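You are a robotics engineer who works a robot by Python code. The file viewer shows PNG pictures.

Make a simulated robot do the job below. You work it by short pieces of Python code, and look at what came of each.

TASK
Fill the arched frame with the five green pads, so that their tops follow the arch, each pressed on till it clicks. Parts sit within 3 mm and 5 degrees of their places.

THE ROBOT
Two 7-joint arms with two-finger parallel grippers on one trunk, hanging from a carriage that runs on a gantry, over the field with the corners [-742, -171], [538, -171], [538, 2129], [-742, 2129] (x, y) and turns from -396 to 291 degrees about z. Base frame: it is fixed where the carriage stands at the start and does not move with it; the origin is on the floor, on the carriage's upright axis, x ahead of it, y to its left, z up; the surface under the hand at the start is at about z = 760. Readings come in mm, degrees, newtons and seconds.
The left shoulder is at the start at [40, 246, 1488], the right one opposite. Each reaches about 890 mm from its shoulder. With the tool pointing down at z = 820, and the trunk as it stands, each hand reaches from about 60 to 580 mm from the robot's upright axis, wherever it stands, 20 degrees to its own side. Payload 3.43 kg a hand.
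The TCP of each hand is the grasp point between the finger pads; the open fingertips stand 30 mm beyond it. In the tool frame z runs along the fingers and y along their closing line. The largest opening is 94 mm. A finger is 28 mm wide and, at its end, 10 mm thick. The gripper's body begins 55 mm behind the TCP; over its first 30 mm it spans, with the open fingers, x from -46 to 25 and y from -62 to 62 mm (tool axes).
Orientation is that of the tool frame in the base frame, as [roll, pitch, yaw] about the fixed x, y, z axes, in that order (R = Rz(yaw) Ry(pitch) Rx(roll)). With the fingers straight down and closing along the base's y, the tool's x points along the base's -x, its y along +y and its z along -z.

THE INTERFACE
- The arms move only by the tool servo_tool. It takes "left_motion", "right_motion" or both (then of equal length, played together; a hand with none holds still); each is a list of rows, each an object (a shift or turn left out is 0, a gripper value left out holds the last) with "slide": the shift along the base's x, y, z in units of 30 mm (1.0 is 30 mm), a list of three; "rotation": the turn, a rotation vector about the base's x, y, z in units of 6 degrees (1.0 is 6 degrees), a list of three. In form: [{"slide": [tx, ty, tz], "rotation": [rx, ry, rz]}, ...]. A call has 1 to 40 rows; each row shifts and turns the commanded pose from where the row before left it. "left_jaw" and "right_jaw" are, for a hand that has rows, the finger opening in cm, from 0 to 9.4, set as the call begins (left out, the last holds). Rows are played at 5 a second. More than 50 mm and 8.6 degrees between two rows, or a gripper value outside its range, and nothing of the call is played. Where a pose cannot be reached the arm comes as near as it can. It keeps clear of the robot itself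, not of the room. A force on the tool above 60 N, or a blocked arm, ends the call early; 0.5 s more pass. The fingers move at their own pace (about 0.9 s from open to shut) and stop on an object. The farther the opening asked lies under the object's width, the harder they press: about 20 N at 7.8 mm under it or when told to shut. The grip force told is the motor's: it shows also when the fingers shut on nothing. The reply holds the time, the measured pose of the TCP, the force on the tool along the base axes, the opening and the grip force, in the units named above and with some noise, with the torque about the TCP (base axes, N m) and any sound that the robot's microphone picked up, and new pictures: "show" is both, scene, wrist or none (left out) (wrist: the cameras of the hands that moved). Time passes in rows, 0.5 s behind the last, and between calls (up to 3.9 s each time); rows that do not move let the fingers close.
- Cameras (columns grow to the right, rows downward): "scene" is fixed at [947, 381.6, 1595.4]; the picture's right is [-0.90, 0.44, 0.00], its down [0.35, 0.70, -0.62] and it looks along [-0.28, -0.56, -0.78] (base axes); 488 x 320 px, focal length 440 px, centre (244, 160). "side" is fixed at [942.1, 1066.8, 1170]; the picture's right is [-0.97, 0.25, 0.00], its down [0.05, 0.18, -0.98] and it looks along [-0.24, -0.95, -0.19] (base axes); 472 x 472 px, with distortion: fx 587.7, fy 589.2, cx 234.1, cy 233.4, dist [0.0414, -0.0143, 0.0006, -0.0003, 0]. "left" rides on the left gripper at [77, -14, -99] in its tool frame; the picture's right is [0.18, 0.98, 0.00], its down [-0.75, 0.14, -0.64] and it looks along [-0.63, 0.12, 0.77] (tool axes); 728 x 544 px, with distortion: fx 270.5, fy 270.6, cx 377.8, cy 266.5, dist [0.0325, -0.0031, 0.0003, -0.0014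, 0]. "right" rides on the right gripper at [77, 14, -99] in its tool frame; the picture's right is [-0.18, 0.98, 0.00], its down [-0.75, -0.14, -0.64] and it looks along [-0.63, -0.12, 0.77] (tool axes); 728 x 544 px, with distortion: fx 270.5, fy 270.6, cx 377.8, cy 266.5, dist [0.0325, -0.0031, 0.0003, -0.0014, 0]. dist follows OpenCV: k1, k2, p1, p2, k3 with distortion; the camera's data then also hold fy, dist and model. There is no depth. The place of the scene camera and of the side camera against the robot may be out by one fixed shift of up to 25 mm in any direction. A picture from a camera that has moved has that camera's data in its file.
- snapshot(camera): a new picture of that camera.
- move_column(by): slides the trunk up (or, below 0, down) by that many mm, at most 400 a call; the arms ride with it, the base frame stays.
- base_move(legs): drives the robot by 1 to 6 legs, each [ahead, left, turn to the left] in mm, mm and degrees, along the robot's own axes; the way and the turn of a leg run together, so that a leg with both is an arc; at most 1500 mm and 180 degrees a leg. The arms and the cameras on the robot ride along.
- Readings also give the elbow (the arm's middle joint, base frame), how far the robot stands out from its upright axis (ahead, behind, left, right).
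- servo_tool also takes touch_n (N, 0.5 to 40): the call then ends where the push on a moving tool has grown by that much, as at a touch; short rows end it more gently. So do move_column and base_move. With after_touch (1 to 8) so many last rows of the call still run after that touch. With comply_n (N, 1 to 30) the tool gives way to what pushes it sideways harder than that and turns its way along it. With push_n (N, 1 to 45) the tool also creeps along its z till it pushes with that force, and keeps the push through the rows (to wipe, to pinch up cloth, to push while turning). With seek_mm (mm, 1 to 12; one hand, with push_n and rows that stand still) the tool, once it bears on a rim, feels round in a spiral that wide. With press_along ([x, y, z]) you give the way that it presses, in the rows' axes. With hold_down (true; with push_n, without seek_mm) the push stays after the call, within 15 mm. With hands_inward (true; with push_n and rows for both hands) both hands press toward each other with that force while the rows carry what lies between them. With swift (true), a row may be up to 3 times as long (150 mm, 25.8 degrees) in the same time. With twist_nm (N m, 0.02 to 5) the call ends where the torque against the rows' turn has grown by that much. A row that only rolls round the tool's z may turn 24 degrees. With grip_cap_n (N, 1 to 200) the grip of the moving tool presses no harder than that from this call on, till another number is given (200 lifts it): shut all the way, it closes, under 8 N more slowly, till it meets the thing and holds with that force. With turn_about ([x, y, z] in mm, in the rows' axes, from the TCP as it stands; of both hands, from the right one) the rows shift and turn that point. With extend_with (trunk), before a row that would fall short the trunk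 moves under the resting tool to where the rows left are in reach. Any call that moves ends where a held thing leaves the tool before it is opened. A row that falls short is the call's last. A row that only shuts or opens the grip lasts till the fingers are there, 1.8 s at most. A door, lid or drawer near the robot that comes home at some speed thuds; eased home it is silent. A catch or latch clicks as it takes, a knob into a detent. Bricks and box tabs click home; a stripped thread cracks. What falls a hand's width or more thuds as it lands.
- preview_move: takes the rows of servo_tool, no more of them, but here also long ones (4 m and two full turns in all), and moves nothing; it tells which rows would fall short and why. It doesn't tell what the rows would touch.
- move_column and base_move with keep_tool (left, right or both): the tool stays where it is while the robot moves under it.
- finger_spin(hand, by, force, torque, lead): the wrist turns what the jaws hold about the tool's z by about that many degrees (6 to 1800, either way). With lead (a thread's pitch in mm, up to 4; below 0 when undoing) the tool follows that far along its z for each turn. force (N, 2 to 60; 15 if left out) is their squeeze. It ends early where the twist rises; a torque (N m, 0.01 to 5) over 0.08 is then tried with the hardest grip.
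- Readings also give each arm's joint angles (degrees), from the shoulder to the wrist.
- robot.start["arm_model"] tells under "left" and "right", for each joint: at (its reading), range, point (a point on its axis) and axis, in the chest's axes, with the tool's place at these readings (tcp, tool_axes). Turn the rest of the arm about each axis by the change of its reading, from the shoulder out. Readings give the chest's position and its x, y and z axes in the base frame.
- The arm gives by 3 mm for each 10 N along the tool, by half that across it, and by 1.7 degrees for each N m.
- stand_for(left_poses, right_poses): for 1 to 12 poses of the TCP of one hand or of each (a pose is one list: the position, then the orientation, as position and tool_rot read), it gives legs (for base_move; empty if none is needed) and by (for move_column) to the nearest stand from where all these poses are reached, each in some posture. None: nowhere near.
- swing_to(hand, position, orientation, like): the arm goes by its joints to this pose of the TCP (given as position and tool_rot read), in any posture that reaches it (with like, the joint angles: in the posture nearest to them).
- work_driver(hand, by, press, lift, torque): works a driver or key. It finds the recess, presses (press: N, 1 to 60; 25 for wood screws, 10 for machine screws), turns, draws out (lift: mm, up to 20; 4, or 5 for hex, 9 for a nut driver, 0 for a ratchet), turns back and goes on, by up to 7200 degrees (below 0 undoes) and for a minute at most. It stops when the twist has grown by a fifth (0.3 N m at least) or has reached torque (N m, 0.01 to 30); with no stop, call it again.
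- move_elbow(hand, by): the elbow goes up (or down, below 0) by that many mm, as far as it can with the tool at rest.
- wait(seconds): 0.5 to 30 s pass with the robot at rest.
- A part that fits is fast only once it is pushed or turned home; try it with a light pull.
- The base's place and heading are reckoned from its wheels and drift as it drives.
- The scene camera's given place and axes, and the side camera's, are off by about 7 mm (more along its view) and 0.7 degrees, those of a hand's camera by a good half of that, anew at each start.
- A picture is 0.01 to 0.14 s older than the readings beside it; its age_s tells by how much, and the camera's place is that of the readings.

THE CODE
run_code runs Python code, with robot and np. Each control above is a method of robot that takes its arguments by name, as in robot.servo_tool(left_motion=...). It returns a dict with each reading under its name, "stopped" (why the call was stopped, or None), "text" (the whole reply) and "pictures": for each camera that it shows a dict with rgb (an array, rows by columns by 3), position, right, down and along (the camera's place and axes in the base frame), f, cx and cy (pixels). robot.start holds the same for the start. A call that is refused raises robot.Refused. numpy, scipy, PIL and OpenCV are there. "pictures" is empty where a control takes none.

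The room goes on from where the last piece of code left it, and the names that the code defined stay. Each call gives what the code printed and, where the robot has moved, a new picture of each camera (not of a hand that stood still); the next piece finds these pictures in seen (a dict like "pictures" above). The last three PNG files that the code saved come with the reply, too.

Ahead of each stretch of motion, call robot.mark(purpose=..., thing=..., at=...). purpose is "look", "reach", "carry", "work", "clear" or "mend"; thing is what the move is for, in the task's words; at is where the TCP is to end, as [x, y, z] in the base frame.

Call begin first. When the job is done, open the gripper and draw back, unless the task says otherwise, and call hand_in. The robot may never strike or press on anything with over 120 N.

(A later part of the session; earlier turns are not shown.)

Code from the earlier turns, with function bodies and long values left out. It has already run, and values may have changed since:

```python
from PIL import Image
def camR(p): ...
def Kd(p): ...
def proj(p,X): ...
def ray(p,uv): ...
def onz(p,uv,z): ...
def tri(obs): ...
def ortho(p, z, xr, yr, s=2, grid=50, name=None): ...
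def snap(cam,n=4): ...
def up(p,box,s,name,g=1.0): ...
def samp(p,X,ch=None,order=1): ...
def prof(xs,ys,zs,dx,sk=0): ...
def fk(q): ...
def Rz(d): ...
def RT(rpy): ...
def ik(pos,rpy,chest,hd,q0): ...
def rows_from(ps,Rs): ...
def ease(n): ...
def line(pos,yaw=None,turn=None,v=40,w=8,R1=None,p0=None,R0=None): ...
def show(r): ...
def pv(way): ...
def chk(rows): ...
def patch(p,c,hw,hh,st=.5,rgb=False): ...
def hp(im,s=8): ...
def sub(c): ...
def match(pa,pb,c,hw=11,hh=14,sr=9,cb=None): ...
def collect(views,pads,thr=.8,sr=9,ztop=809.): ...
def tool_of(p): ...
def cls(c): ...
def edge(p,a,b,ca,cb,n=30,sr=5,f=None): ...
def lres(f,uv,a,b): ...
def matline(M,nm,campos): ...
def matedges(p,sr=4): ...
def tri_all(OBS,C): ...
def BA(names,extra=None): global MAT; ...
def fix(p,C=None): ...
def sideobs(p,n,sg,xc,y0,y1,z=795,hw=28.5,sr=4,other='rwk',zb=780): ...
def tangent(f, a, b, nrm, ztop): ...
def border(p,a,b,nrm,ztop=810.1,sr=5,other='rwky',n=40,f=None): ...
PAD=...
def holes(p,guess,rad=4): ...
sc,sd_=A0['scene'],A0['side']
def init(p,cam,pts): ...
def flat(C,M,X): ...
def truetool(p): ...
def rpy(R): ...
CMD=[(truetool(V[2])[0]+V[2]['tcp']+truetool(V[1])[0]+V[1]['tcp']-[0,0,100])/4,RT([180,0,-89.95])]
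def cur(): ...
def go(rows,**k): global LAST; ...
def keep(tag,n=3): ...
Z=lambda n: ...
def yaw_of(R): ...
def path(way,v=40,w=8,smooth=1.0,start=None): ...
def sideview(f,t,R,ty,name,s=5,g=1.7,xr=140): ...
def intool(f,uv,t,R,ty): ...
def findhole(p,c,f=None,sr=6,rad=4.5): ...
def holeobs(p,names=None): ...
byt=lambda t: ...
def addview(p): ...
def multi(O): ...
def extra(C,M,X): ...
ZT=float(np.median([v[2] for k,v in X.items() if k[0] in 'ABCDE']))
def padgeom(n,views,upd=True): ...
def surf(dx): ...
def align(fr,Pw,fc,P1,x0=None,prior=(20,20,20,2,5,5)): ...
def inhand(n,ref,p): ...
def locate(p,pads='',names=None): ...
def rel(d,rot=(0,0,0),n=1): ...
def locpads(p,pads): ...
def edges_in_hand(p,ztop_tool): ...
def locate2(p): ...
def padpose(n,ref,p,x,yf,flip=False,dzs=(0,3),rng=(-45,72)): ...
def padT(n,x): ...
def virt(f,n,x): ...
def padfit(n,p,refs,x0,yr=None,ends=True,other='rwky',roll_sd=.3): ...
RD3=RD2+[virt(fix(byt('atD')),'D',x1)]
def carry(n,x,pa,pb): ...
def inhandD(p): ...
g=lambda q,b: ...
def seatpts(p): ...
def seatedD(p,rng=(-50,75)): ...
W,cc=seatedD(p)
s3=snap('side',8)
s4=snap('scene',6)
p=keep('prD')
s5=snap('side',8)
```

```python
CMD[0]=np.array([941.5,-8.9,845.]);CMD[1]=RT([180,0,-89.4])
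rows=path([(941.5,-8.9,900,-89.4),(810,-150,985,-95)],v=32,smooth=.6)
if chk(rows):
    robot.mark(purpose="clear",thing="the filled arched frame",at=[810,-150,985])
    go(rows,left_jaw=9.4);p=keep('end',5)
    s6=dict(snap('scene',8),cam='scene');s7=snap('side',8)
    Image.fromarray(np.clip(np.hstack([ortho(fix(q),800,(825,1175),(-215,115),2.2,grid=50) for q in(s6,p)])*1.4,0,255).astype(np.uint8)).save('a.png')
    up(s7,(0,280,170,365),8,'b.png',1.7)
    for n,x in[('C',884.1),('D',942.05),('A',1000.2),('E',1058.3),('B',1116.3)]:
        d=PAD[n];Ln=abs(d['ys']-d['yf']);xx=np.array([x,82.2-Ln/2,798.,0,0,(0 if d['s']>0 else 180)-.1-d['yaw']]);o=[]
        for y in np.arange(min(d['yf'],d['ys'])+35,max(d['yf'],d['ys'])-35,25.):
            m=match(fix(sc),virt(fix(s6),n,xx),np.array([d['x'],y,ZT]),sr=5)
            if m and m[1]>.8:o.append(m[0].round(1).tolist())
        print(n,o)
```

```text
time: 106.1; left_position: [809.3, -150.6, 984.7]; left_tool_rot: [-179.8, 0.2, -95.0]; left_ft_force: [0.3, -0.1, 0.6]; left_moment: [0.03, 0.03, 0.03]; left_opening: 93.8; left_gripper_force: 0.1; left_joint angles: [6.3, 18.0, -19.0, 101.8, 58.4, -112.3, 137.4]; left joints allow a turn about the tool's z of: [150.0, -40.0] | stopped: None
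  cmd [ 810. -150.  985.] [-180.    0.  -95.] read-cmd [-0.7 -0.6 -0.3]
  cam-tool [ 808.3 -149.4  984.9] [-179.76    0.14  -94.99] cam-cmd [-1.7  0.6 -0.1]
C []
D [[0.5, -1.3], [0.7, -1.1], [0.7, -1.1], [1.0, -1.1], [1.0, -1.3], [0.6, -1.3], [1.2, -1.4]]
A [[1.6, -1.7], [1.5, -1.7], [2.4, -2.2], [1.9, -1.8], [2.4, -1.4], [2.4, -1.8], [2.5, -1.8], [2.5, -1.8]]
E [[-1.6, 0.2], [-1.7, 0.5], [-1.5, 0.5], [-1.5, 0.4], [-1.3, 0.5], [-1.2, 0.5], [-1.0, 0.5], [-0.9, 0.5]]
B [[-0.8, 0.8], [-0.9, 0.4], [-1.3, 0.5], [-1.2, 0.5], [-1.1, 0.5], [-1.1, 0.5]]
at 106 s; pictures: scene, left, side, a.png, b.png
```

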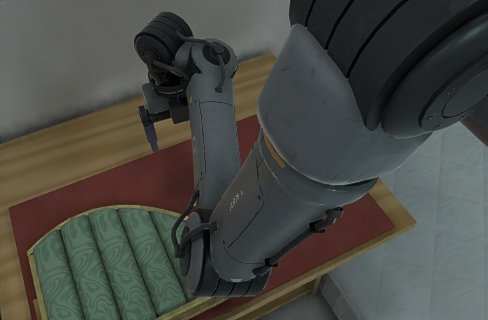

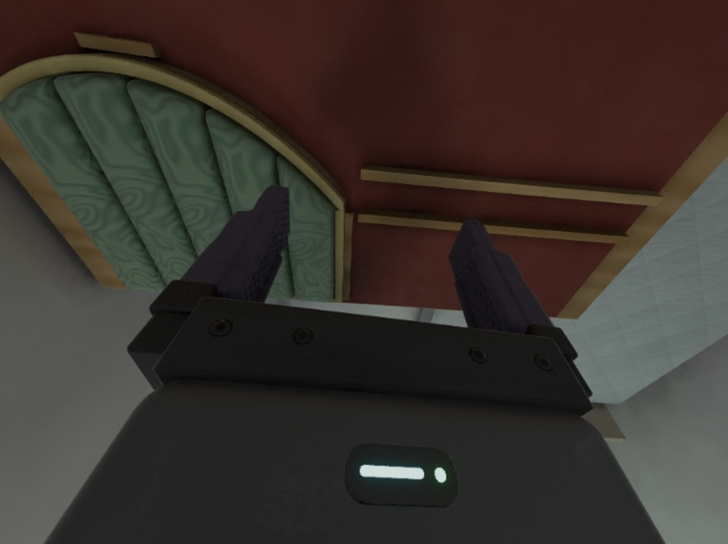

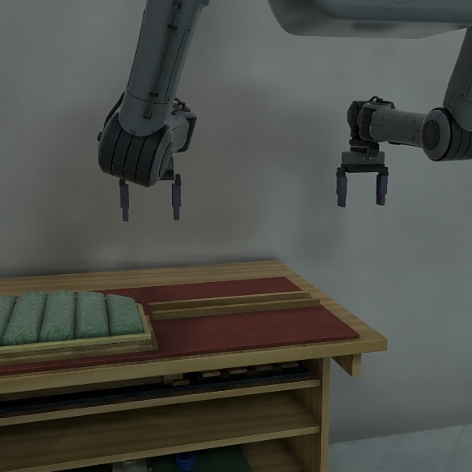

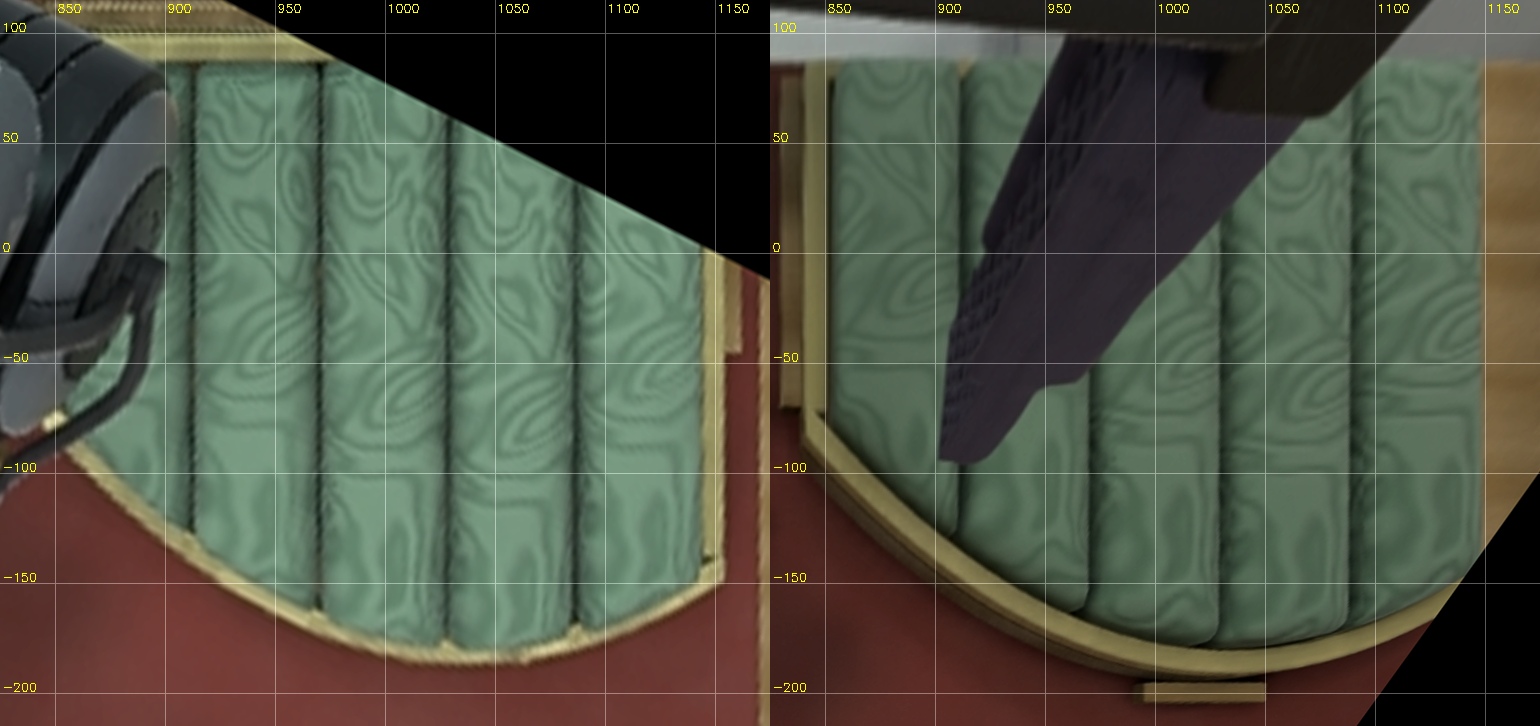

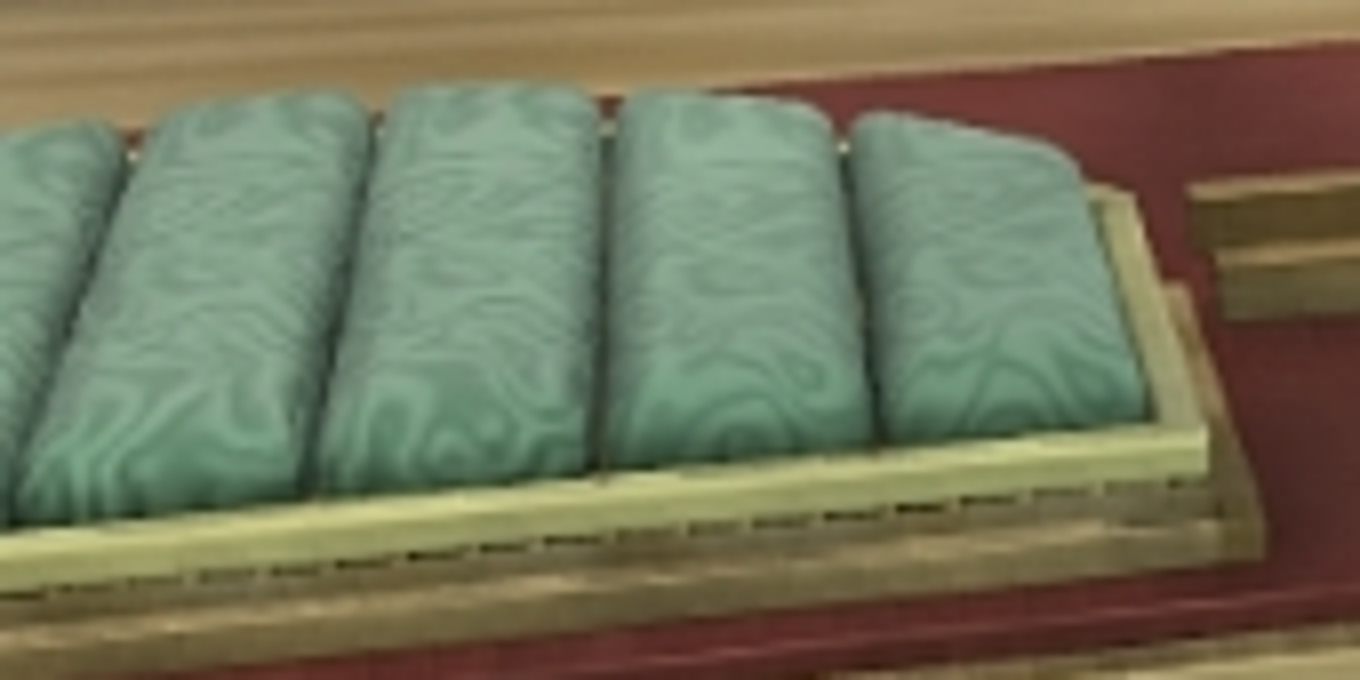

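Request:
hand_in()

```text
Handed in.
```

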